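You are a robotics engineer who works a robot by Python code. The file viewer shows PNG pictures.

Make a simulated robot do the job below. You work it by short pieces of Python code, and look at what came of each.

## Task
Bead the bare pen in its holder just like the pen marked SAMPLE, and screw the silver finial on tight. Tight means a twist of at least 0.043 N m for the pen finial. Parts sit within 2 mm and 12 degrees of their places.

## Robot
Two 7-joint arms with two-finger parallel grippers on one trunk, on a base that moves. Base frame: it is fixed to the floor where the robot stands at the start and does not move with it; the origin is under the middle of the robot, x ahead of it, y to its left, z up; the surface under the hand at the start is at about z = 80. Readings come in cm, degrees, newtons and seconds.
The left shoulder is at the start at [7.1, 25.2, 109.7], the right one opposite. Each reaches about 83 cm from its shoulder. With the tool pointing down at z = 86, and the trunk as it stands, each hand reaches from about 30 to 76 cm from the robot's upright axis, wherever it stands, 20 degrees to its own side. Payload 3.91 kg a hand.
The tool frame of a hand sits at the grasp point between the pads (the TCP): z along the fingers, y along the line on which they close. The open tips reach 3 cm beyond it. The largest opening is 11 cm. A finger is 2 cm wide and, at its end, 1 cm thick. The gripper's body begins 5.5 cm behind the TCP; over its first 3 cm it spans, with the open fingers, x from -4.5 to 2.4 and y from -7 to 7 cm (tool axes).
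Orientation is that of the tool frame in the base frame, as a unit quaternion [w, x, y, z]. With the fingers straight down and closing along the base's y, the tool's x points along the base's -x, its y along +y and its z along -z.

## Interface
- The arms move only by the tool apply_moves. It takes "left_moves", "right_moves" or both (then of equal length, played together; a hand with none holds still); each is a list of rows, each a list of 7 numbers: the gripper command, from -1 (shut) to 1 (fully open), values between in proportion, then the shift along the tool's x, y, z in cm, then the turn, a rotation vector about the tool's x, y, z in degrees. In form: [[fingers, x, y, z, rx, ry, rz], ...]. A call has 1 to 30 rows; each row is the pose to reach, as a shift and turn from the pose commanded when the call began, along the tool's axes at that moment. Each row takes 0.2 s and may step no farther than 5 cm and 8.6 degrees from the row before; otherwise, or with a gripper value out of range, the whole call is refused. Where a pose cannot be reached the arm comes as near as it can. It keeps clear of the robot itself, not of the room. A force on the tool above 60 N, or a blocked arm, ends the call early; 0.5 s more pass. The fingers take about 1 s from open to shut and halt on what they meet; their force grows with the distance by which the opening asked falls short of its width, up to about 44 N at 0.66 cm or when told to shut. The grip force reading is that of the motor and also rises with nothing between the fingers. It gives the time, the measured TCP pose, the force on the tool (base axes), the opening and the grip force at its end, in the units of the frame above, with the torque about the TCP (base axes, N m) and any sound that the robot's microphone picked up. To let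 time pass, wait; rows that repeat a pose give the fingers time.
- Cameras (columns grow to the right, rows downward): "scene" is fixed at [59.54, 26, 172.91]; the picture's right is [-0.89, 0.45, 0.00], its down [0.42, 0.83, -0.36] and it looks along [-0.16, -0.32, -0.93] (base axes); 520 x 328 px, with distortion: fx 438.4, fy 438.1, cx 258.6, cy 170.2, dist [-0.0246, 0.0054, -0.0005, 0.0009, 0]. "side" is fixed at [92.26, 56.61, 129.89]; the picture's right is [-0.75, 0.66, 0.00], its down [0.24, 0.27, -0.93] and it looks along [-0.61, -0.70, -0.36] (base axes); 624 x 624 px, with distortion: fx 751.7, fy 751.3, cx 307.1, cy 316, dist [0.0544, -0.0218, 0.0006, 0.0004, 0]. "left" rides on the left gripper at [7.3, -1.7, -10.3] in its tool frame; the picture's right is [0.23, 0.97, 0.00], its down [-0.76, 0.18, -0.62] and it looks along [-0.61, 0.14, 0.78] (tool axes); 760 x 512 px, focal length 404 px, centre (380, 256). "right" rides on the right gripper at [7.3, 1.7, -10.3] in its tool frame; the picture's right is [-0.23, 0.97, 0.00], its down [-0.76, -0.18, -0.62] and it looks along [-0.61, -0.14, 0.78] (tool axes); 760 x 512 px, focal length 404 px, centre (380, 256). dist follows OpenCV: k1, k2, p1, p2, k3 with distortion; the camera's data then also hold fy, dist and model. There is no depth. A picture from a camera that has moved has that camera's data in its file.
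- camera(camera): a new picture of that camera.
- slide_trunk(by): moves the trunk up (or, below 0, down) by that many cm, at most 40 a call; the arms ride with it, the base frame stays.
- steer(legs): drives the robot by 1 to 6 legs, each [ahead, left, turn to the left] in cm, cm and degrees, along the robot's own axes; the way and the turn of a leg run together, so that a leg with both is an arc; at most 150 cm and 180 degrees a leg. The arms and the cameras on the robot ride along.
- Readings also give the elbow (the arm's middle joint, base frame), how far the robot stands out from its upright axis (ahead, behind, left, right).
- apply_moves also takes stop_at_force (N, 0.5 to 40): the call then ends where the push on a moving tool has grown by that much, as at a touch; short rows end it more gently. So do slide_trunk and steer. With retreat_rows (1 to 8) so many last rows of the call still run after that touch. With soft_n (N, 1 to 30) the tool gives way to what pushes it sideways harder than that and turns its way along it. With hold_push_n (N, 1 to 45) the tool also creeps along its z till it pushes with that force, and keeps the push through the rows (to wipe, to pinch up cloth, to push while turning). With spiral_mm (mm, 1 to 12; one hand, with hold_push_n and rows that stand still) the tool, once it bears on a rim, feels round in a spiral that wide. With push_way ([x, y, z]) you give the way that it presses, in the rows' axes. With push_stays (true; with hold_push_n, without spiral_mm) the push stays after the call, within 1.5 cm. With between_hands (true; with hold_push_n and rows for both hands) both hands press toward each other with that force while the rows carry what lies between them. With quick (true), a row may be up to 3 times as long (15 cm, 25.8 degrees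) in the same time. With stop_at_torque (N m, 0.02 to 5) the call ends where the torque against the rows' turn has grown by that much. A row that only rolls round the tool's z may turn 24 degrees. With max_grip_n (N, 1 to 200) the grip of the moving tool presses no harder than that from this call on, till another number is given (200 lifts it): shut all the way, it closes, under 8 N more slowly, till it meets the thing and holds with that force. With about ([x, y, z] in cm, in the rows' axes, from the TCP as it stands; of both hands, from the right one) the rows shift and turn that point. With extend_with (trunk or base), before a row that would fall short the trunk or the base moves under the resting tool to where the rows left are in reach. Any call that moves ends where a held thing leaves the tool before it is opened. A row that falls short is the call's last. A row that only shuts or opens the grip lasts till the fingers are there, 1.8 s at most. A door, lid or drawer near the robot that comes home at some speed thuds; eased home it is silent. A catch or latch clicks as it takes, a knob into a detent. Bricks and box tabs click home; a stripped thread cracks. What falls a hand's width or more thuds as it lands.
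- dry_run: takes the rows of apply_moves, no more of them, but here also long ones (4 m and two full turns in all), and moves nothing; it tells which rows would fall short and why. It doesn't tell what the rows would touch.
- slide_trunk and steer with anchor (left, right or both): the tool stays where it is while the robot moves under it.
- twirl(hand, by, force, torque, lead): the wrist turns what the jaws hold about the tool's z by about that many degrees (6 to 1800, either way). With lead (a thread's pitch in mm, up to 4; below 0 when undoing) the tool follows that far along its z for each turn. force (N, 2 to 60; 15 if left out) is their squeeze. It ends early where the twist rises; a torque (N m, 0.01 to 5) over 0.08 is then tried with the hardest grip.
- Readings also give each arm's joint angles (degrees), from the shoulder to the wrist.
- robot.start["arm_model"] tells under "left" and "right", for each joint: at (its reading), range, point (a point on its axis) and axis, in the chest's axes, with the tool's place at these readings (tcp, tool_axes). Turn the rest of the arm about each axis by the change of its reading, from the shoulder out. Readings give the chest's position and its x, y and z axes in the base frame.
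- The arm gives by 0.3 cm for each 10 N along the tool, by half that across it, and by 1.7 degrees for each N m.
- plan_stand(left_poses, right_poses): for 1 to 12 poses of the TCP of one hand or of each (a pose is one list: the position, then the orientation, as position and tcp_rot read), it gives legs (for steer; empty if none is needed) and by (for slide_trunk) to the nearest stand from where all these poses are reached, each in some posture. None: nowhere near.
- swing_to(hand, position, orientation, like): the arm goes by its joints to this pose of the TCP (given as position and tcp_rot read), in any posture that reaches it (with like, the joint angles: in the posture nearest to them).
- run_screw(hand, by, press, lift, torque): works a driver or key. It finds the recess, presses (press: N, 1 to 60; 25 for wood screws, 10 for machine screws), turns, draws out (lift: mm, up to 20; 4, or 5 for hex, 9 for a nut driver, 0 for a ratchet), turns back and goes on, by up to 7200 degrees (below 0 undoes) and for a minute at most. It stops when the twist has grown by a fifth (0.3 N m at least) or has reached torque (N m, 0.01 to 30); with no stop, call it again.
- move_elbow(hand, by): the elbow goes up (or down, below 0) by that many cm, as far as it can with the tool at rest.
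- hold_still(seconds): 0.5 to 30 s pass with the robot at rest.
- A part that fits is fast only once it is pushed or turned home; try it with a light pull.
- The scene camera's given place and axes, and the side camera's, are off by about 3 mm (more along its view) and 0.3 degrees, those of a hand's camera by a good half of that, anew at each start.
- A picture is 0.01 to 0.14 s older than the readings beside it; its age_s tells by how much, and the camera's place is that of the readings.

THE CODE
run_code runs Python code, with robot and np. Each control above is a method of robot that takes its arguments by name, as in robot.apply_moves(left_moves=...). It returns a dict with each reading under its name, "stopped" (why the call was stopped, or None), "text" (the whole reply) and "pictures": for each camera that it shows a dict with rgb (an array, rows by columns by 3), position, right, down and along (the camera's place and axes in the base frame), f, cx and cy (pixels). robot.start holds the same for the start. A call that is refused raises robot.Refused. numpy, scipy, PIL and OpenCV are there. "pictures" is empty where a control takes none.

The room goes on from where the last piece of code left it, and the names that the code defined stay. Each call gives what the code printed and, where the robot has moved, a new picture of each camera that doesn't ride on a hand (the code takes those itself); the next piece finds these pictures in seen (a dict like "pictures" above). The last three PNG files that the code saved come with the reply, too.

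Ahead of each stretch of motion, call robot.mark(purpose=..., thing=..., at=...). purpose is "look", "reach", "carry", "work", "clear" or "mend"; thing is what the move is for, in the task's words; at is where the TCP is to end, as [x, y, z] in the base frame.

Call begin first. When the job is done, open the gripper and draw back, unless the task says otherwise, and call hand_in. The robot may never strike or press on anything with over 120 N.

Request:
begin()

```text
The code runs in /workdir/runs/start0.
time_s: 0.0
left_position: [41.04, 13.49, 118.25]
left_tcp_rot: [0.0, 0.0, 1.0, 0.0]
left_contact_force: [-0.1, 0.5, -0.4]
left_torque: [0.02, 0.0, -0.02]
left_gripper_width: 11.01
left_gripper_force: 0.1
left_joint angles: [144.0, 31.0, -70.3, 101.4, 119.2, -115.2, 80.8]
left_elbow: [34.15, 39.97, 122.5]
right_position: [41.38, -27.78, 113.0]
right_tcp_rot: [0.0, 0.0, 1.0, 0.001]
right_contact_force: [-0.7, 0.7, -0.5]
right_torque: [-0.01, 0.0, -0.03]
right_gripper_width: 11.0
right_gripper_force: 0.0
right_joint angles: [9.9, 134.3, 41.3, 111.8, 132.8, -85.9, 44.0]
right_elbow: [17.79, -47.54, 131.96]
trunk travel left (down, up): [-36.1, 15.3]
robot x, y, heading: [-0.16, 0.2, -0.0]
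stands out: [46.6, 30.3, 47.2, 55.7]
chest position: [5.41, 0.08, 110.69]
chest axes: [[0.8662, 0.0, -0.4998], [0.0, 1.0, 0.0], [0.4998, 0.0, 0.8662]]
at 0 s; pictures: scene, side
```

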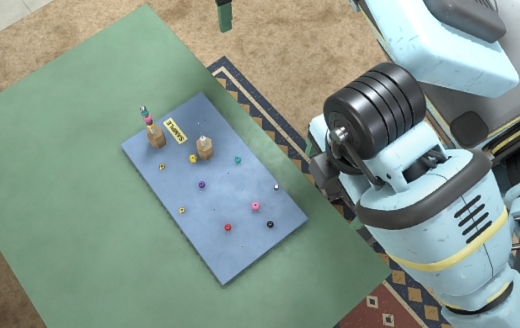

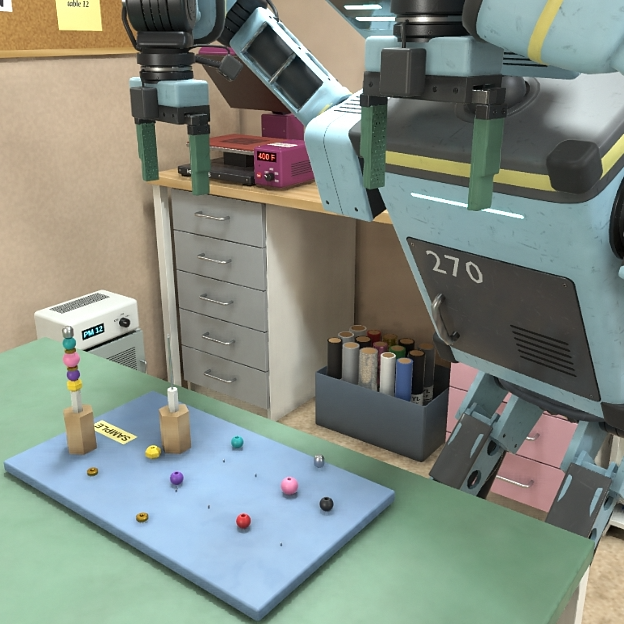

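```python
import cv2
from PIL import Image
print({k:(v if k not in('pictures','text') else None) for k,v in robot.start.items()})
P=robot.start['pictures']
for k,v in P.items(): print(k,{a:b for a,b in v.items() if a!='rgb'})
def crop(p,box,s,name):
    im=Image.fromarray(p['rgb'] if isinstance(p,dict) else p).crop(box)
    im=im.resize((im.width*s,im.height*s),Image.BICUBIC); im.save(name)
crop(P['side'],(40,310,360,550),4,'a.png')
L=robot.camera(camera='left');R=robot.camera(camera='right')
print(L.keys())
Image.fromarray(L['pictures']['left']['rgb']).save('l.png')
Image.fromarray(R['pictures']['right']['rgb']).save('r.png')
```

```text
{'stopped': None, 'text': None, 'time_s': 0.0, 'left_position': [41.04, 13.49, 118.25], 'left_tcp_rot': [0.0, 0.0, 1.0, 0.0], 'left_contact_force': [-0.1, 0.5, -0.4], 'left_torque': [0.02, 0.0, -0.02], 'left_gripper_width': 11.01, 'left_gripper_force': 0.1, 'left_joint angles': [144.0, 31.0, -70.3, 101.4, 119.2, -115.2, 80.8], 'left_elbow': [34.15, 39.97, 122.5], 'right_position': [41.38, -27.78, 113.0], 'right_tcp_rot': [0.0, 0.0, 1.0, 0.001], 'right_contact_force': [-0.7, 0.7, -0.5], 'right_torque': [-0.01, 0.0, -0.03], 'right_gripper_width': 11.0, 'right_gripper_force': 0.0, 'right_joint angles': [9.9, 134.3, 41.3, 111.8, 132.8, -85.9, 44.0], 'right_elbow': [17.79, -47.54, 131.96], 'trunk travel left (down, up)': [-36.1, 15.3], 'robot x, y, heading': [-0.16, 0.2, -0.0], 'stands out': [46.6, 30.3, 47.2, 55.7], 'chest position': [5.41, 0.08, 110.69], 'chest axes': [[0.8662, 0.0, -0.4998], [0.0, 1.0, 0.0], [0.4998, 0.0, 0.8662]], 'pictures': None, 'arm_model': {'left': {'at': [144.01, 31.0, -70.35, 101.37, 119.2, -115.17, 80.82], 'range': [[-66.0, 170.0], [-23.0, 147.0], [-147.0, 147.0], [2.0, 144.0], [-164.0, 164.0], [-115.0, 115.0],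 [-172.0, 172.0]], 'point': [[2.0, 18.2, 0.0], [2.0, 25.2, 0.0], [7.03, 30.34, 6.92], [18.8, 39.92, 24.85], [19.44, 32.18, 31.58], [17.63, 13.53, 40.81], [20.38, 13.52, 36.05]], 'axis': [[0.0, -1.0, 0.0], [-0.8091, 0.0, 0.5876], [-0.5037, -0.515, -0.6936], [0.8638, -0.2883, -0.4133], [0.0867, 0.8929, -0.4418], [-0.8547, -0.1612, -0.4935], [-0.5001, 0.0007, 0.8659]], 'slides': [False, False, False, False, False, False, False], 'tcp': [27.13, 13.51, 24.36], 'tool_axes': [[-0.8659, -0.0017, -0.5001], [-0.0012, 1.0, -0.0015], [0.5001, -0.0007, -0.8659]]}, 'right': {'at': [9.93, 134.29, 41.28, 111.79, 132.81, -85.92, 44.05], 'range': [[-66.0, 170.0], [-23.0, 147.0], [-147.0, 147.0], [2.0, 144.0], [-164.0, 164.0], [-115.0, 115.0], [-172.0, 172.0]], 'point': [[2.0, -18.2, 0.0], [2.0, -25.2, 0.0], [0.8, -32.35, 6.87], [-0.03, -47.64, 24.67], [6.82, -42.31, 30.17], [20.54, -27.82, 36.37], [23.29, -27.82, 31.61]], 'axis': [[0.0, -1.0, 0.0], [-0.985, 0.0, -0.1724], [-0.1204, -0.7159, 0.6878], [-0.7426, 0.5247, 0.4162], [0.6564, 0.6935, 0.2969], [0.6021, -0.7188, 0.3477], [0.5001, 0.0, -0.866]], 'slides': [False, False, False, False, False, False, False], 'tcp': [30.04, -27.82, 19.92], 'tool_axes': [[-0.866, 0.0, -0.5001], [0.0, 1.0, 0.0], [0.5001, 0.0, -0.866]]}}}
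scene {'position': array([ 59.54,  26.  , 172.91]), 'right': array([-0.891,  0.454,  0.   ]), 'down': array([ 0.4233,  0.8308, -0.3613]), 'along': array([-0.164 , -0.3219, -0.9324]), 'f': 438.4, 'cx': 258.6, 'cy': 170.2, 'fy': 438.1, 'dist': array([-0.0246,  0.0054, -0.0005,  0.0009,  0.    ]), 'model': 'radial', 'age_s': 0.118}
right {'position': array([ 34.11, -26.12, 123.34]), 'right': array([2.279e-01, 9.737e-01, 5.000e-04]), 'down': array([ 0.761 , -0.1785,  0.6238]), 'along': array([ 0.6075, -0.1418, -0.7815]), 'f': 404.0, 'cx': 380.0, 'cy': 256.0, 'age_s': 0.05}
left {'position': array([ 33.85,  11.82, 128.59]), 'right': array([-0.229 ,  0.9734, -0.0018]), 'down': array([0.7604, 0.1801, 0.624 ]), 'along': array([ 0.6077,  0.1415, -0.7815]), 'f': 404.0, 'cx': 380.0, 'cy': 256.0, 'age_s': 0.029}
side {'position': array([ 92.26,  56.61, 129.89]), 'right': array([-0.7536,  0.6573,  0.    ]), 'down': array([ 0.2389,  0.2739, -0.9316]), 'along': array([-0.6123, -0.7021, -0.3634]), 'f': 751.7, 'cx': 307.1, 'cy': 316.0, 'fy': 751.3, 'dist': array([ 0.0544, -0.0218,  0.0006,  0.0004,  0.    ]), 'model': 'radial', 'age_s': 0.058}
dict_keys(['stopped', 'text', 'taken', 'pictures'])
at 0 s; pictures: a.png, l.png, r.png
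```

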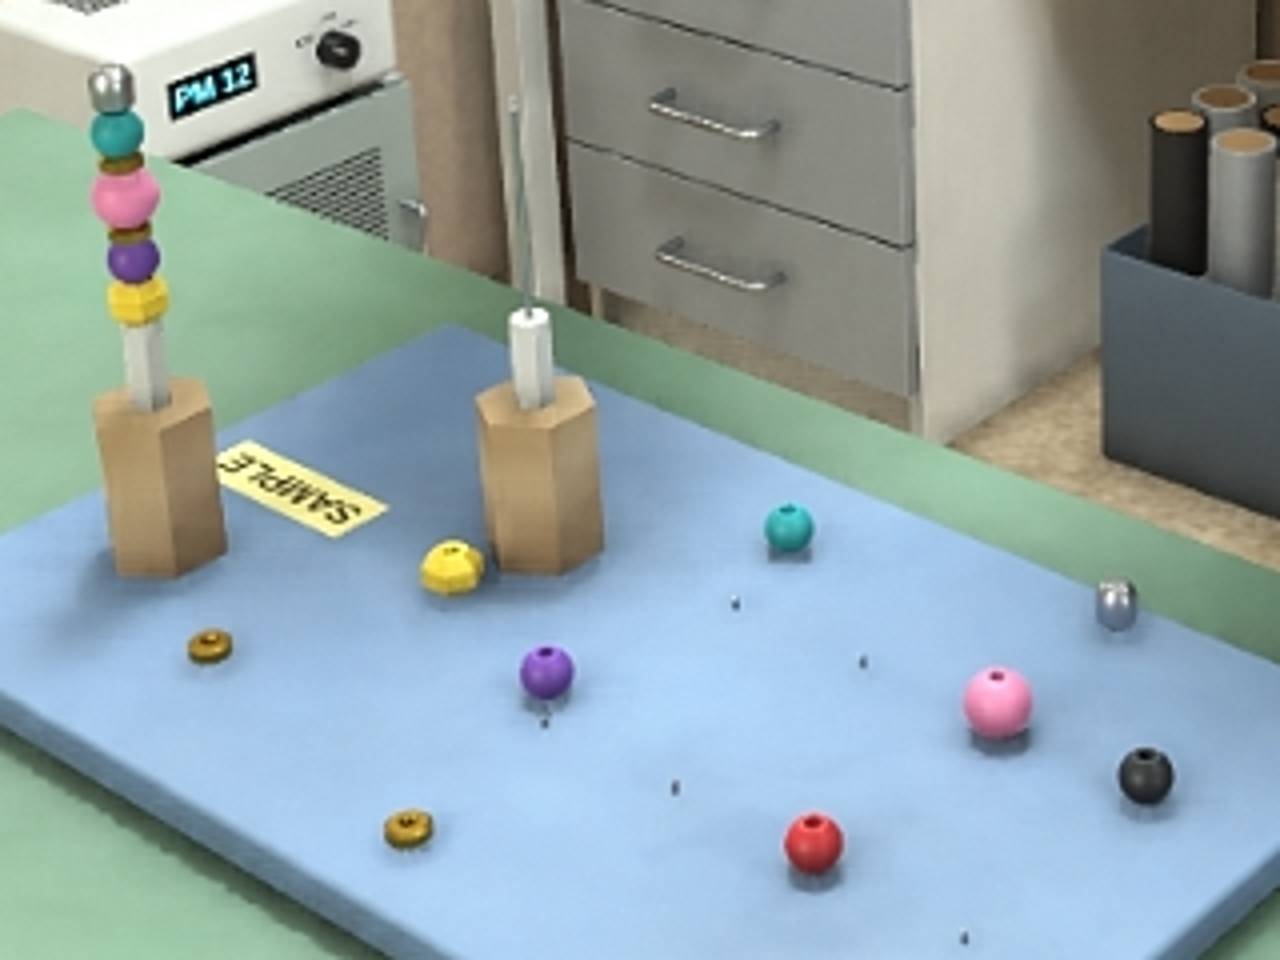

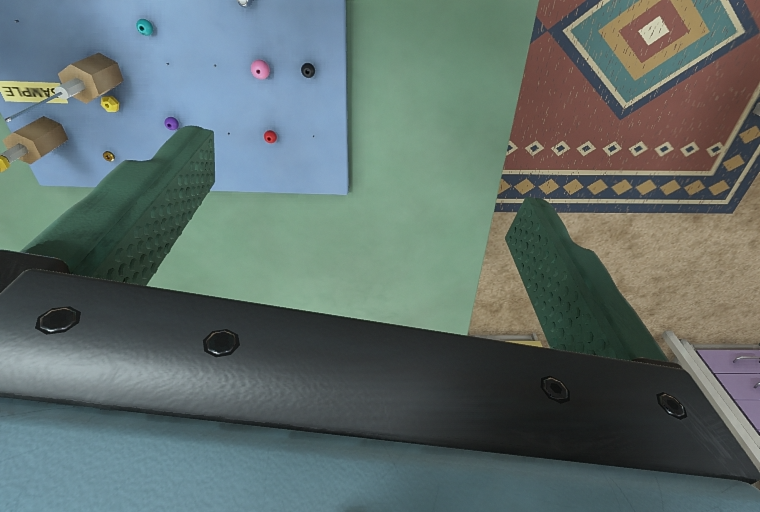

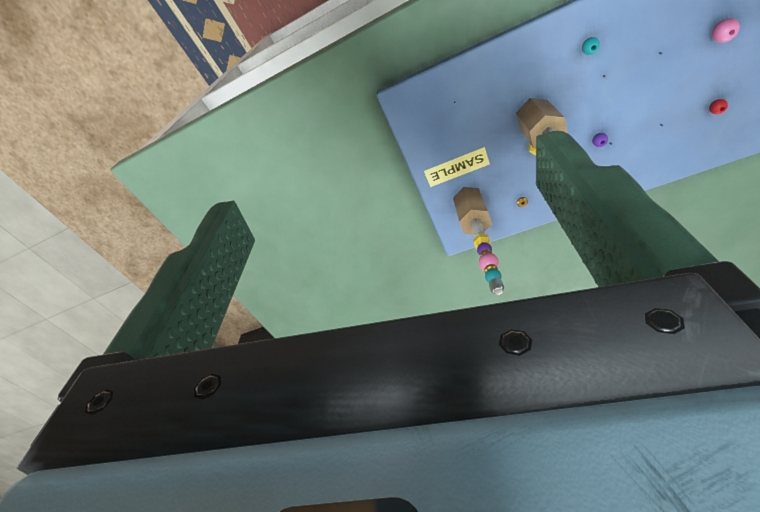

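```python
crop(P['side'],(50,318,130,428),10,'a.png')
crop(P['scene'],(120,90,310,250),6,'b.png')
crop(R['pictures']['right'],(420,10,760,310),4,'c.png')
L0=L['pictures']['left'];R0=R['pictures']['right']
```

```text
at 0 s; pictures: a.png, b.png, c.png
```

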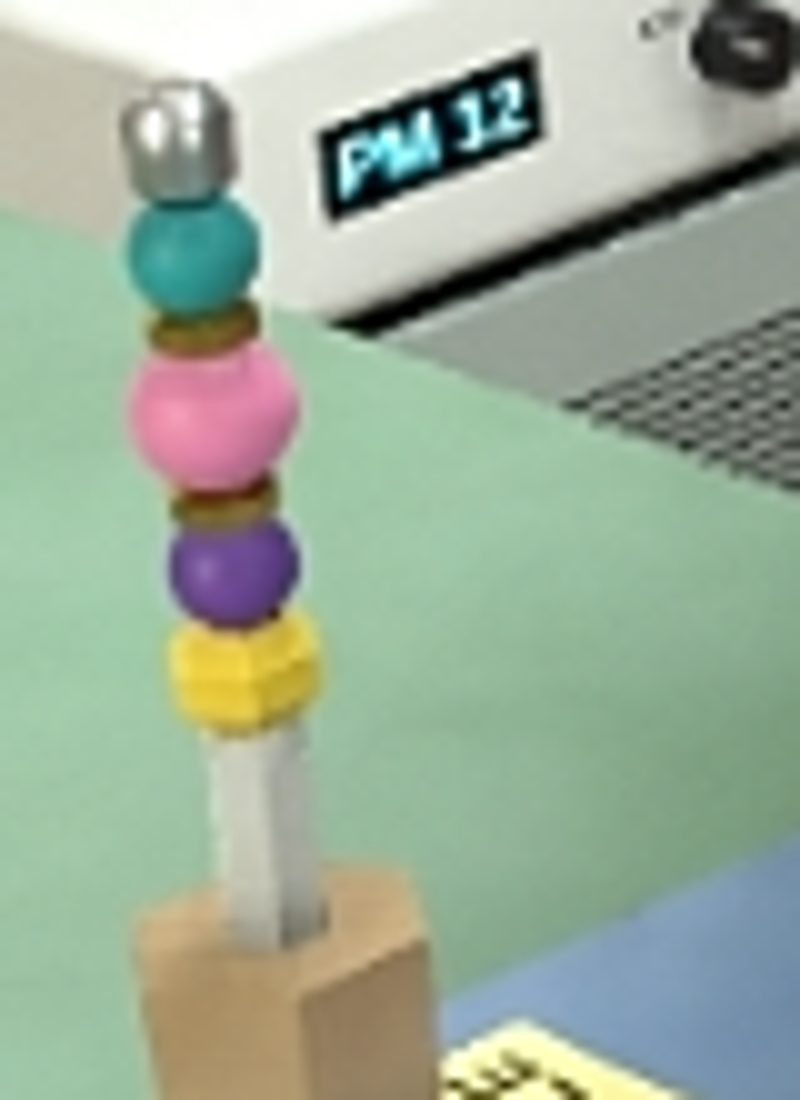

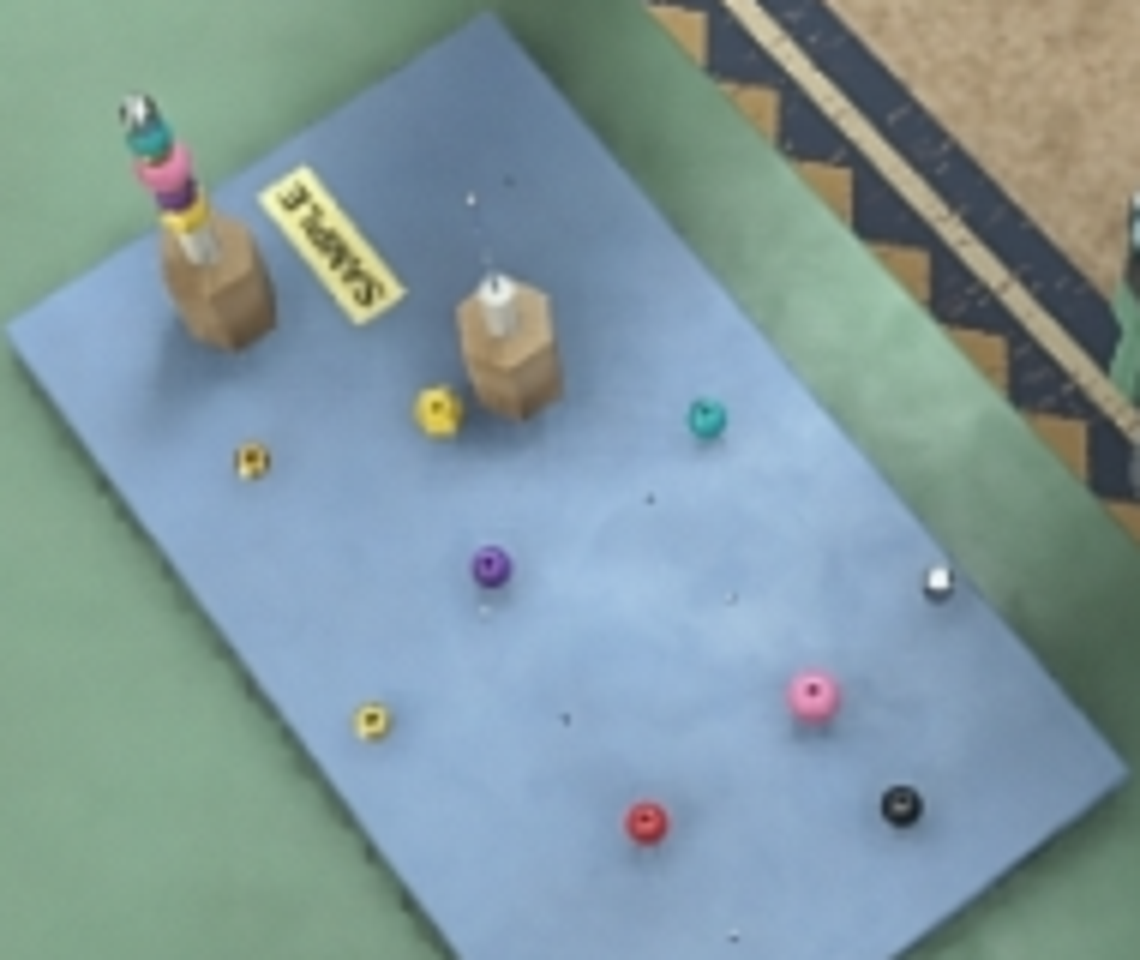

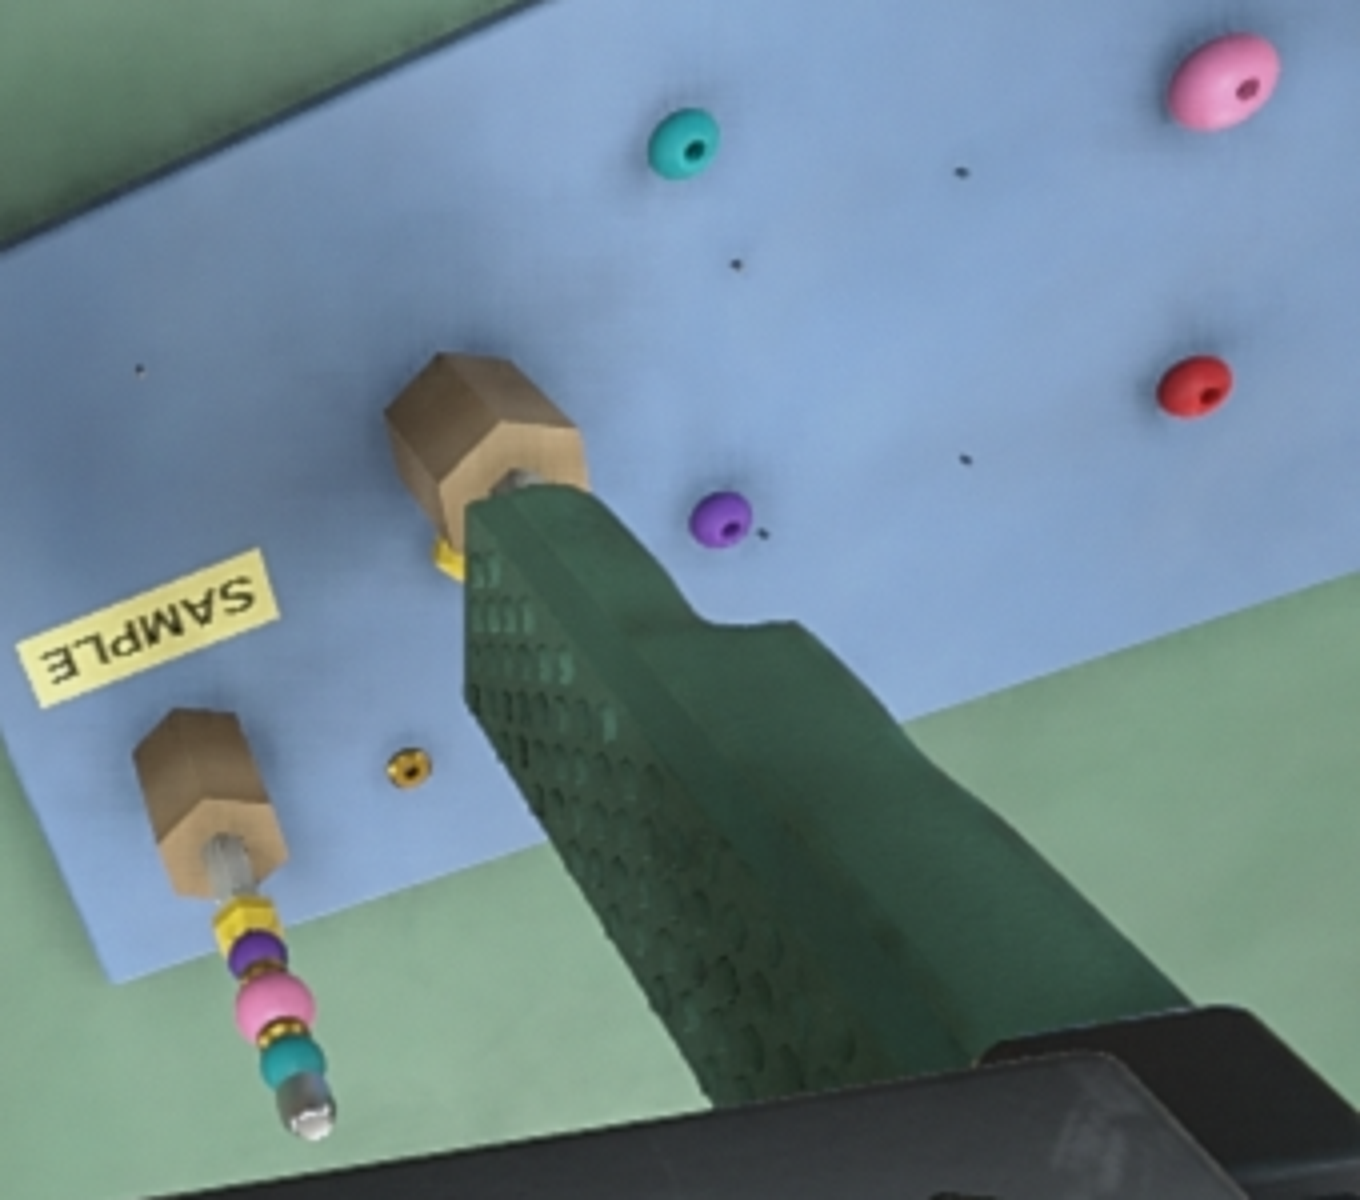

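```python
crop(L0,(0,0,340,200),4,'a.png')
crop(P['side'],(130,320,260,500),7,'b.png')
crop(P['side'],(220,425,350,555),8,'c.png')
```

```text
at 0 s; pictures: a.png, b.png, c.png
```

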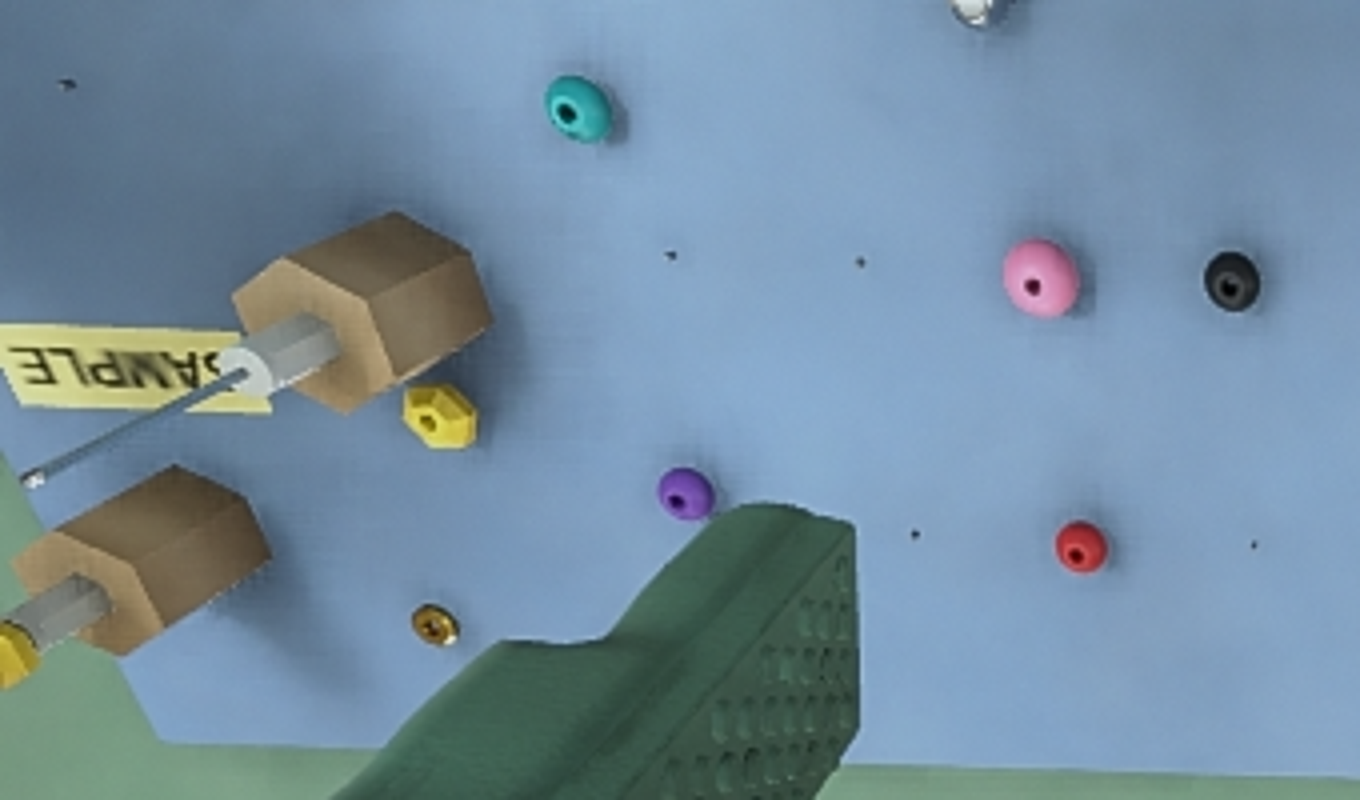

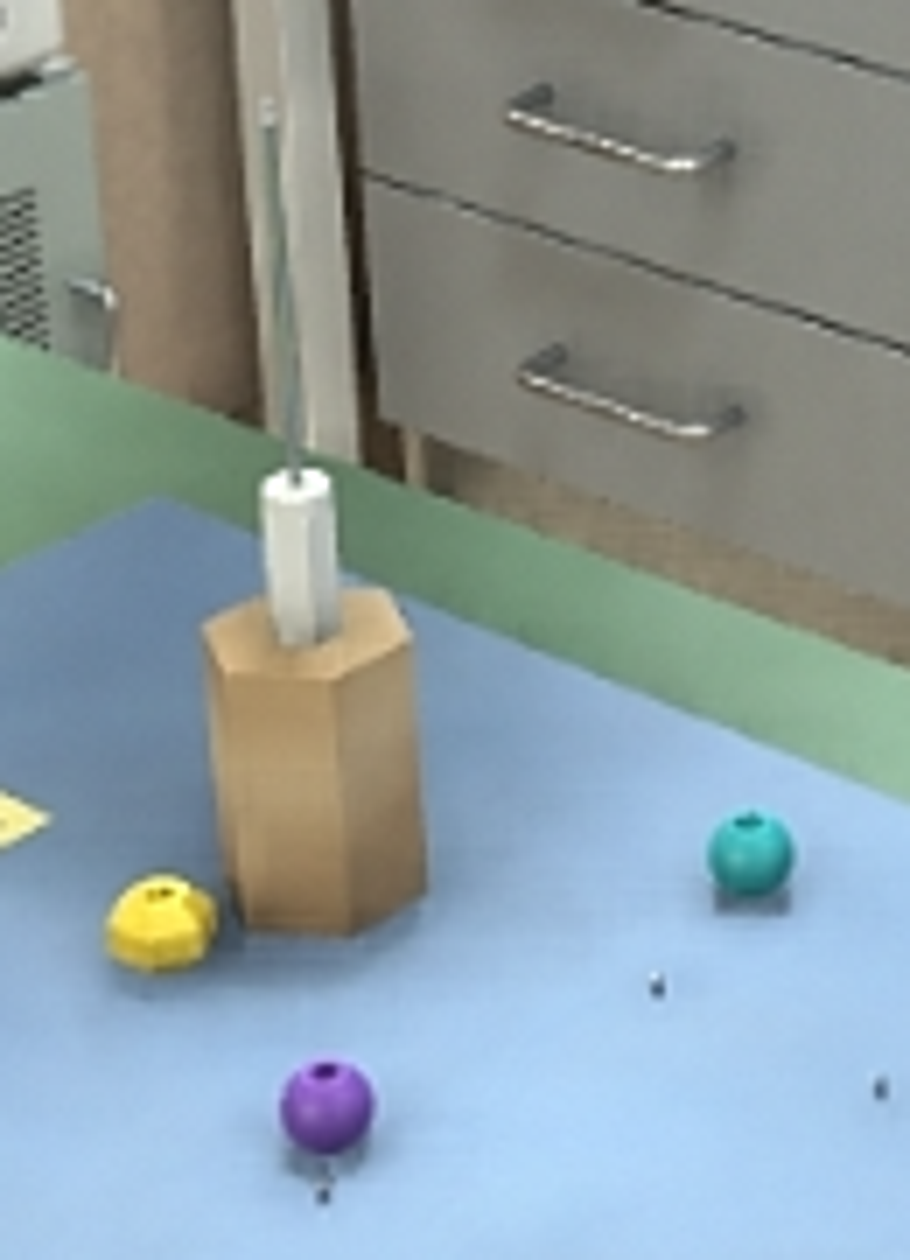

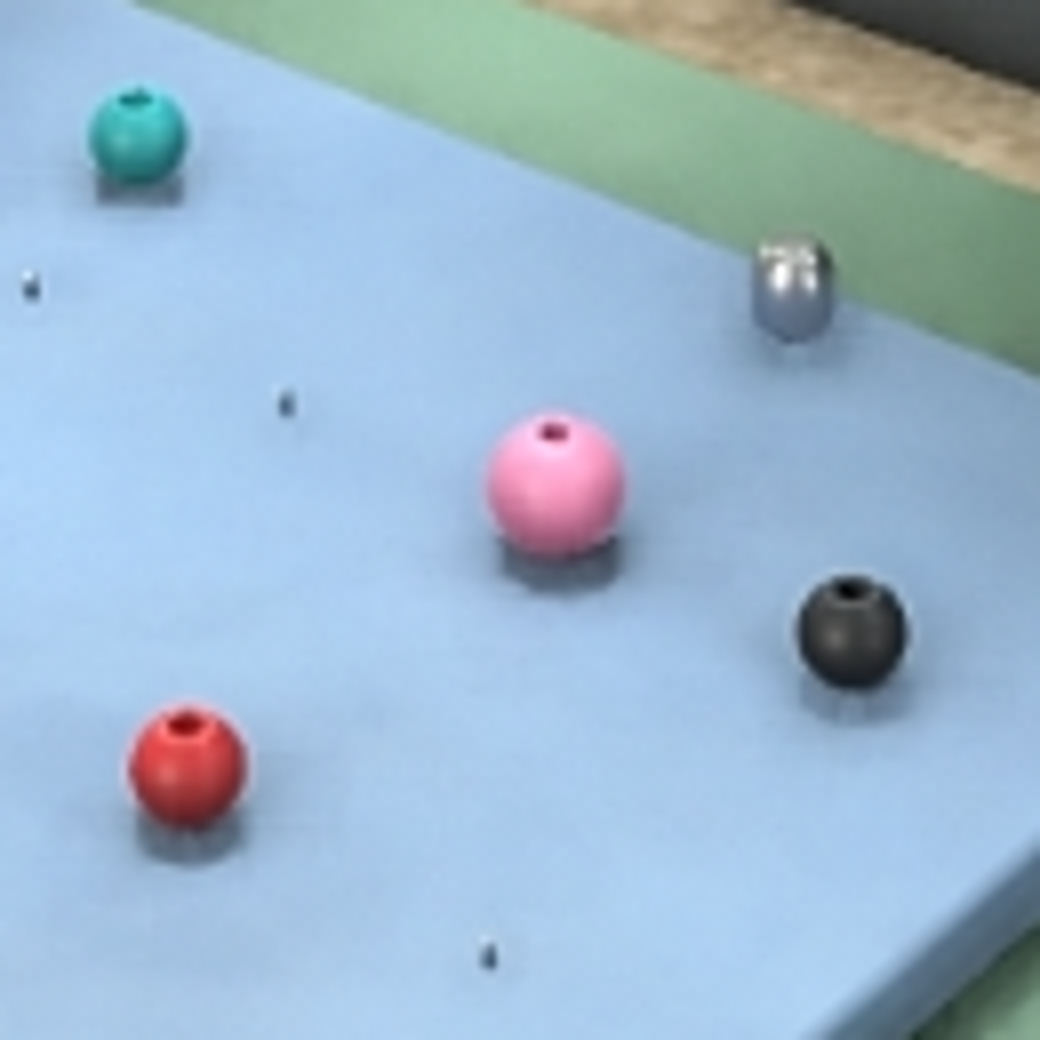

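```python
from scipy.spatial.transform import Rotation as Rot
from scipy.optimize import least_squares
def proj(c,X,dp=np.zeros(3),dr=np.zeros(3)):
    X=np.atleast_2d(X).astype(float)
    M=np.array([c['right'],c['down'],c['along']])
    M=Rot.from_rotvec(dr).as_matrix()@M
    q=(X-(np.array(c['position'])+dp))@M.T
    x=q[:,0]/q[:,2];y=q[:,1]/q[:,2]
    if 'dist' in c:
        k1,k2,p1,p2,k3=c['dist'];r2=x*x+y*y;k=1+k1*r2+k2*r2**2+k3*r2**3
        x,y=x*k+2*p1*x*y+p2*(r2+2*x*x),y*k+p1*(r2+2*y*y)+2*p2*x*y
    return np.stack([c['f']*x+c['cx'],c.get('fy',c['f'])*y+c['cy']],1)
def tri(obs):
    f=lambda X:np.concatenate([proj(c,X)[0]-np.array(uv) for c,uv in obs])
    r=least_squares(f,[50,0,82.]);return r.x,r.fun
def cc(o,s,uv): return (o[0]+uv[0]/s,o[1]+uv[1]/s)
side={'yellow':(452,567),'purple':(547,672),'teal':(789,528),'pink':(998,703),'red':(814,843),'black':(1146,776),'finial':(1117,604),'gold1':(210,646),'gold2':(408,829),'tip':(514,99),'base':(530,315),'sfin':(111,88),'steal':(117,133),'spink':(126,198),'spurple':(134,258),'syel':(138,299),'p1':(735,603),'p2':(863,662),'p3':(675,788),'p4':(964,938),'p5':(545,721)}
side={k:cc((40,310),4,v) for k,v in side.items()}
scene={'yellow':(438,411),'purple':(491,567),'teal':(706,418),'pink':(813,696),'red':(647,823),'black':(901,806),'finial':(938,582),'gold1':(252,461),'gold2':(372,721),'tip':(471,198),'base':(496,289),'sfin':(139,113),'p1':(650,498),'p2':(731,598),'p3':(566,718),'p4':(734,937),'p5':(486,611)}
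scene={k:cc((120,90),6,v) for k,v in scene.items()}
right={'purple':(721,519),'teal':(684,144),'pink':(1224,81),'red':(1195,386),'gold1':(409,768),'sfin':(307,1105),'spink':(275,1006),'p1':(737,264),'p2':(962,172),'p3':(966,460),'p5':(763,534)}
right={k:cc((420,10),4,v) for k,v in right.items()}
left={'yellow':(440,416),'purple':(686,493),'teal':(579,108),'pink':(1041,278),'red':(1082,547),'black':(1232,281),'gold1':(435,625),'tip':(28,482),'base':(243,373),'p1':(672,255),'p2':(861,262),'p3':(915,534),'p4':(1254,545)}
left={k:cc((0,0),4,v) for k,v in left.items()}
cams=[(P['side'],side),(P['scene'],scene),(R0,right),(L0,left)]
X0={}
for k in side:
    o=[(c,d[k]) for c,d in cams if k in d]
    if len(o)>1:
        x,r=tri(o);X0[k]=x;print(k,x.round(2),r.round(1))
ks=list(X0)
def res(p):
    r=[]
    for i,(c,d) in enumerate(cams):
        dp=p[i*6:i*6+3];dr=p[i*6+3:i*6+6];s=1 if i<2 else .55
        r+=list(dp/(.25*s))+list(dr/np.radians(.25*s))
        for j,k in enumerate(ks):
            if k in d: r+=list((proj(c,p[24+3*j:27+3*j],dp,dr)[0]-d[k])/.3)
    return r
s=least_squares(res,np.concatenate([np.zeros(24)]+[X0[k] for k in ks]))
print(s.cost,s.x[:24].reshape(4,6).round(3))
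X1={k:s.x[24+3*j:27+3*j] for j,k in enumerate(ks)}
for k in ks: print(k,X1[k].round(2))
```

```text
yellow [ 55.21 -14.18  82.47] [-2.6 -1.6  1.3  0.4  1.7 -1.4]
purple [55.94 -7.52 82.5 ] [-1.6 -2.1  1.8  0.8 -1.2  0.5  2.6 -0.9]
teal [46.31 -9.3  82.6 ] [-1.7 -2.5  1.9  0.2 -1.3  0.4  2.7 -0.5]
pink [47.67  2.24 82.74] [-1.9 -2.1  2.1  0.7 -1.2  0.2  2.8 -0.3]
red [54.99  3.71 82.47] [-1.8 -1.6  2.   1.1 -0.9  0.2  2.4 -0.6]
black [46.68  7.02 82.28] [-2.8 -0.6  1.9  0.3  1.8 -0.9]
finial [41.52  0.34 82.18] [-1.4 -0.1  2.5  0.7]
gold1 [ 62.13 -15.53  82.12] [-1.6 -2.   1.7  0.6 -1.1  0.8  2.5 -1.3]
gold2 [62.03 -4.43 81.68] [-1.1 -0.2  2.3  0.5]
tip [ 51.91 -14.42  96.65] [-2.8 -2.5  0.9 -0.3  1.6 -1.5]
base [ 51.89 -14.43  89.65] [-2.8 -2.   1.  -0.1  1.7 -1.4]
sfin [ 60.44 -21.62  96.86] [-0.5 -0.8  1.6  1.9 -0.6  0.2]
spink [ 60.42 -21.54  93.36] [-0.3 -0.2  0.1 -0.3]
p1 [49.53 -7.57 82.04] [-1.6 -2.   1.7  0.4 -1.   0.5  2.5 -0.7]
p2 [48.58 -2.66 82.02] [-1.8 -2.   1.9  0.6 -1.1  0.2  2.5 -0.5]
p3 [55.94 -1.22 81.98] [-1.8 -1.8  1.7  1.  -1.   0.1  2.5 -0.6]
p4 [54.03  8.5  81.77] [-2.4 -0.7  1.7  0.8  1.6 -1. ]
p5 [56.88 -6.03 81.9 ] [-1.  -0.7  1.8  1.9 -0.4 -0.3]
13.06888992793586 [[-0.143 -0.254  0.044 -0.001  0.001 -0.002]
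 [ 0.014  0.133  0.148  0.001 -0.004  0.004]
 [ 0.003 -0.102  0.139  0.001 -0.     0.001]
 [ 0.036  0.139 -0.197  0.    -0.001 -0.003]]
yellow [ 55.19 -13.93  82.66]
purple [55.94 -7.48 82.57]
teal [46.35 -9.24 82.58]
pink [47.69  2.25 82.8 ]
red [54.98  3.7  82.59]
black [46.69  7.13 82.56]
finial [41.64  0.38 82.51]
gold1 [ 62.13 -15.46  82.2 ]
gold2 [62.15 -4.22 82.17]
tip [ 51.88 -14.15  96.68]
base [ 51.86 -14.16  89.76]
sfin [ 60.43 -21.67  97.02]
spink [ 60.42 -21.65  93.57]
p1 [49.56 -7.52 82.07]
p2 [48.6  -2.63 82.06]
p3 [55.94 -1.21 82.09]
p4 [54.02  8.56 82.04]
p5 [56.87 -6.13 82.09]
at 0 s; pictures: none, as the robot has not moved
```

```python
def Rq(q): return Rot.from_quat([q[1],q[2],q[3],q[0]]).as_matrix()
st=robot.start
def overlay(c,box,s,pts,name,lines=[]):
    im=np.array(Image.fromarray(c['rgb']).crop(box).resize(((box[2]-box[0])*s,(box[3]-box[1])*s),Image.BICUBIC))
    for X in pts:
        u=(proj(c,X)[0]-box[:2])*s; cv2.circle(im,tuple(int(a) for a in u),3,(255,0,0),-1)
    for A,B in lines:
        u=(proj(c,A)[0]-box[:2])*s;v=(proj(c,B)[0]-box[:2])*s
        cv2.line(im,tuple(int(a) for a in u),tuple(int(a) for a in v),(255,0,0),1)
    Image.fromarray(im).save(name)
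def boxl(p,Rm,lo,hi):
    import itertools
    C=[np.array(c) for c in itertools.product(*zip(lo,hi))]
    return [(p+Rm@a,p+Rm@b) for i,a in enumerate(C) for b in C[i+1:] if (a!=b).sum()==1]
for h,box,n,s in(('right',(105,0,265,210),'a.png',6),('left',(340,0,540,220),'b.png',5)):
    p=np.array(st[h+'_position']);Rm=Rq(st[h+'_tcp_rot'])
    overlay(P['side'],box,s,[p+Rm@np.array([0,0,-z]) for z in range(-3,18,1)]+[P[h]['position']],n,boxl(p,Rm,(-4.5,-7,-8.5),(2.4,7,-5.5)))
crop(P['scene'],(190,0,420,230),5,'c.png')
```

```text
at 0 s; pictures: a.png, b.png, c.png
```

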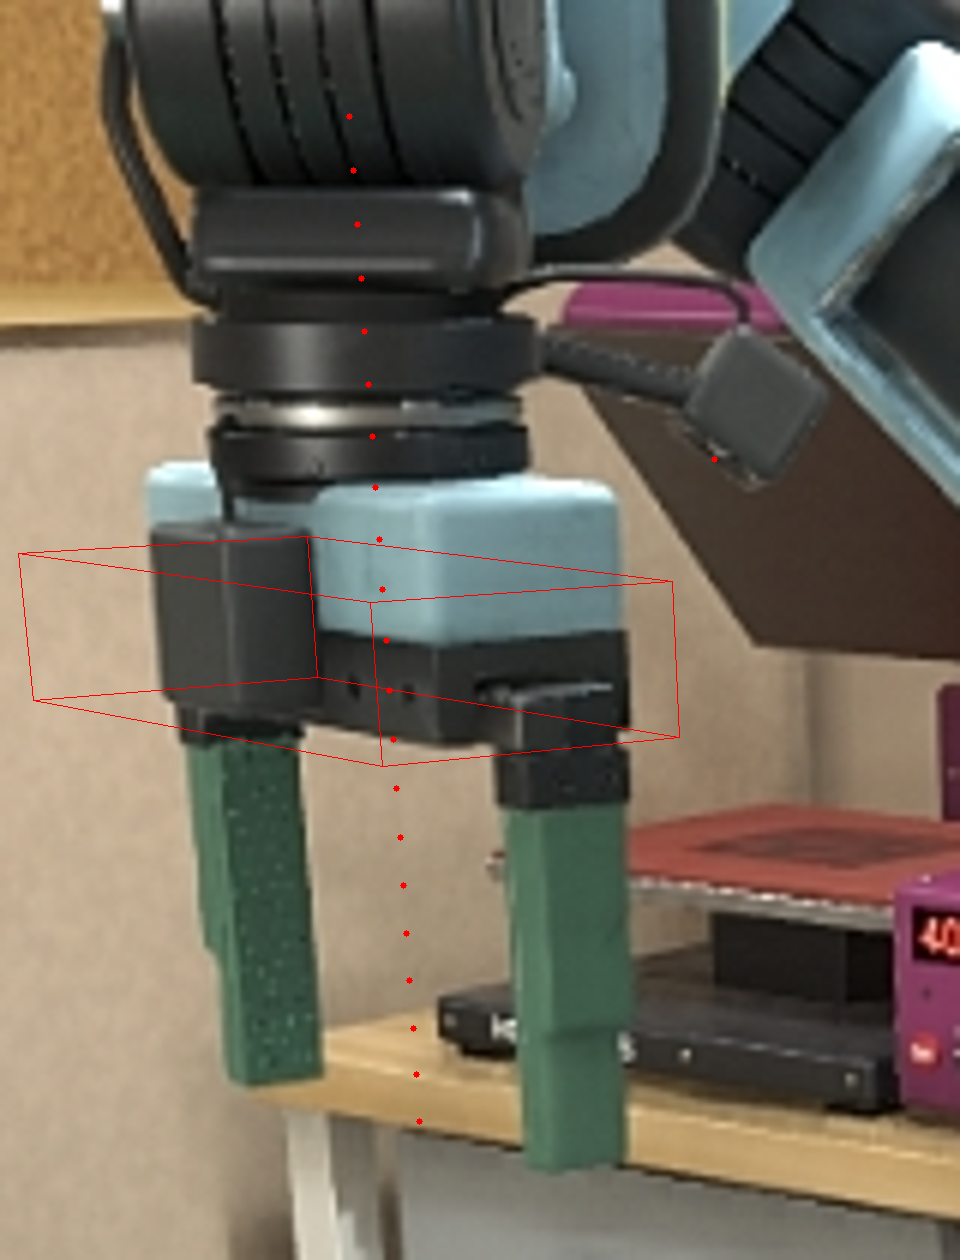

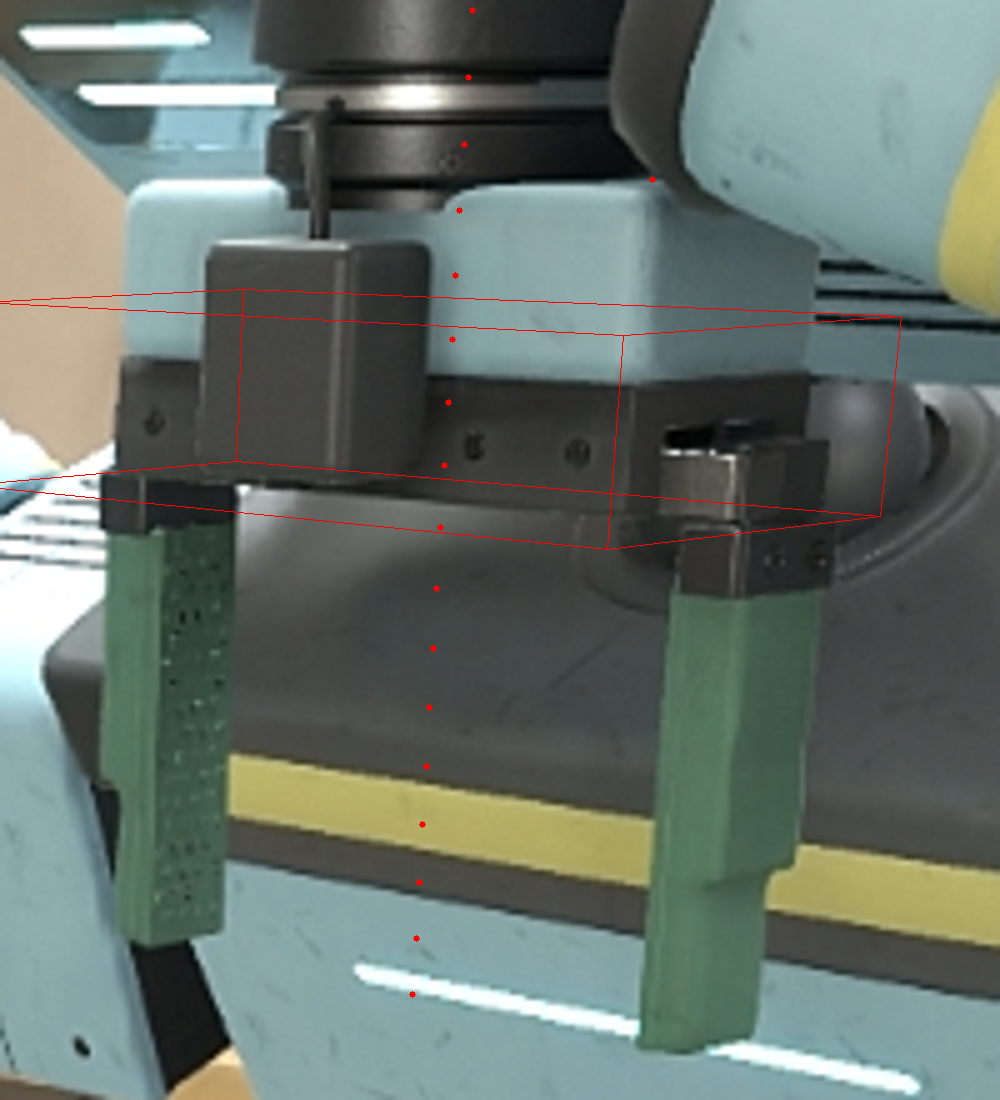

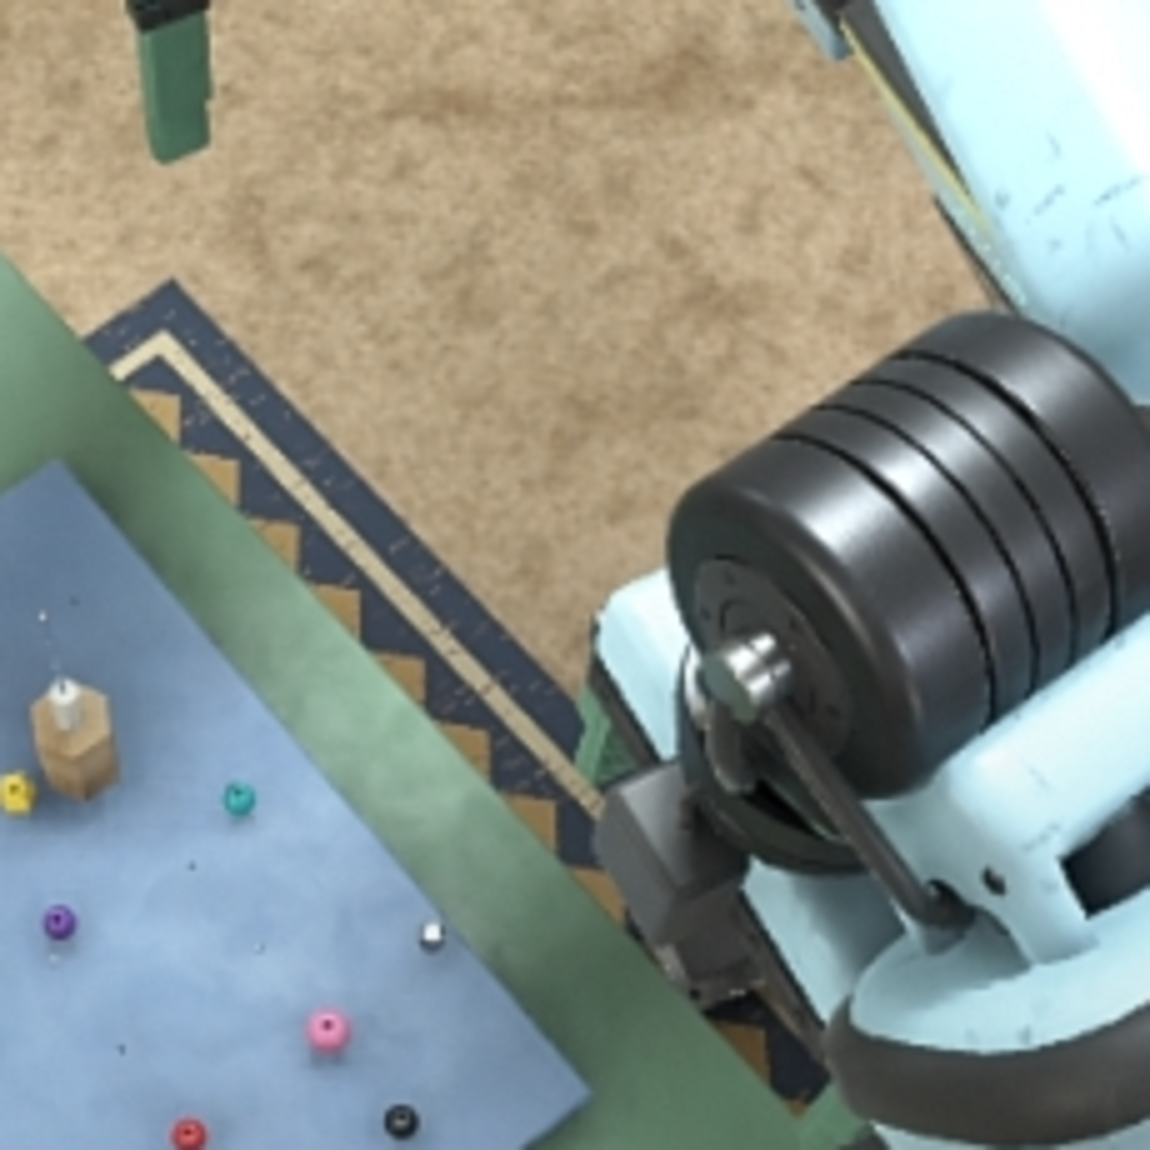

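```python
corr=s_corr=None
sol=least_squares(res,np.concatenate([np.zeros(24)]+[X0[k] for k in ks])).x
def fixcam(c,d):
    c=dict(c);M=Rot.from_rotvec(d[3:6]).as_matrix()@np.array([c['right'],c['down'],c['along']])
    c['position']=np.array(c['position'])+d[:3];c['right'],c['down'],c['along']=M;return c
Cs,Cc,Cr,Cl=[fixcam(c,sol[6*i:6*i+6]) for i,(c,_) in enumerate(cams)]
def onz(c,uv,z):
    r=least_squares(lambda p:proj(c,[p[0],p[1],z])[0]-np.array(uv),[50,0]);return np.array([*r.x,z])
# label corners
for a,b,c in [((389,509),(408,291),(261,548)),((334,539),(359,325),(280,617)),((248,440),(305,165),(15,643))]:
    print('label',*[v.round(2) for v in tri([(Cs,cc((40,310),4,a)),(Cc,cc((120,90),6,b)),(Cr,cc((420,10),4,c))])])
for uv in [(397,210),(471,252),(493,322)]: print('bot',onz(Cl,cc((0,0),4,uv),81.85).round(2))
print(tri([(Cl,cc((0,0),4,(395,378))),(Cs,cc((130,320),7,(334,680)))]))
for uv in [(284,256),(369,299),(395,378),(346,413),(232,296)]: print('top',(onz(Cl,cc((0,0),4,uv),86.85)-X1['base']).round(2))
for uv in [(404,392),(441,383),(476,410),(474,446),(436,449),(405,422)]:
    d=onz(Cl,cc((0,0),4,uv),82.66)-X1['yellow'];print('yel',d.round(2),np.degrees(np.arctan2(d[1],d[0])).round(),np.hypot(*d[:2]).round(2))
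Rdown=np.diag([-1.,1,-1])
def ori(yaw,tilt=0): return Rot.from_euler('z',yaw,degrees=True).as_matrix()@Rot.from_euler('y',tilt,degrees=True).as_matrix()@Rdown
cmd={'p':np.array(st['right_position']),'R':Rq(st['right_tcp_rot']),'g':1.0}
def row(p,Rm,g):
    return [float(g)]+list(map(float,cmd['R'].T@(np.array(p)-cmd['p'])))+list(map(float,Rot.from_matrix(cmd['R'].T@Rm).as_rotvec(degrees=True)))
print(ori(-20,10).round(2))
rows=[row(p,ori(*o),0) for p,o in [((56,-14,101),(-15,10)),((56,-14,85),(-15,10)),((52.3,-14,101),(-15,10)),((56,-7.5,101),(0,0)),((56,-7.5,85),(0,0)),((62,-15.5,101),(45,0)),((62,-15.5,85),(45,0)),((47.7,2.3,101),(20,0)),((47.7,2.3,85),(20,0)),((41.6,0.4,85),(20,0)),((41.6,0.4,101),(20,0)),((62,-4,85),(20,0))]]
print(robot.dry_run(right_moves=rows)['text'])
```

```text
label [ 54.31 -19.25  81.96] [ 0.36 -0.14 -0.37  0.51 -0.21  0.09]
label [ 56.46 -18.85  81.93] [-0.08 -0.11 -0.15  0.19 -0.01 -0.15]
label [ 55.59 -26.16  81.95] [ 0.04  0.07 -0.   -0.15  0.03  0.04]
bot [ 50.12 -14.53  81.85]
bot [ 50.77 -12.81  81.85]
bot [ 52.53 -12.52  81.85]
(array([ 52.44711292, -12.42454232,  86.91958409]), array([ 0.11700232, -0.09816685, -0.1464381 , -0.11481501]))
top [-1.79 -0.34 -2.91]
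top [-1.22  1.43 -2.91]
top [ 0.63  1.68 -2.91]
top [ 1.83  0.31 -2.91]
top [-0.54 -1.78 -2.91]
yel [-0.47 -0.85 -0.  ] -119.0 0.97
yel [-0.96  0.19 -0.  ] 169.0 0.98
yel [-0.4   1.01 -0.  ] 112.0 1.08
yel [ 0.67  0.79 -0.  ] 50.0 1.03
yel [ 1.   -0.27 -0.  ] -15.0 1.04
yel [ 0.4  -0.98 -0.  ] -68.0 1.05
[[-0.93  0.34 -0.16]
 [ 0.34  0.94  0.06]
 [ 0.17  0.   -0.98]]
right hand would fall short: row 1, 2, 3, 4, 5, 6, 7, 8, 9, 10, 11, 12 (row 1: joint 2 at its end (1 is at the shoulder); short by 5.2 cm and 4.0 degrees; another posture of the arm reaches the last pose; with extend_with the robot looks for a place from which the rows are in reach)
at 0 s; pictures: scene, side
```

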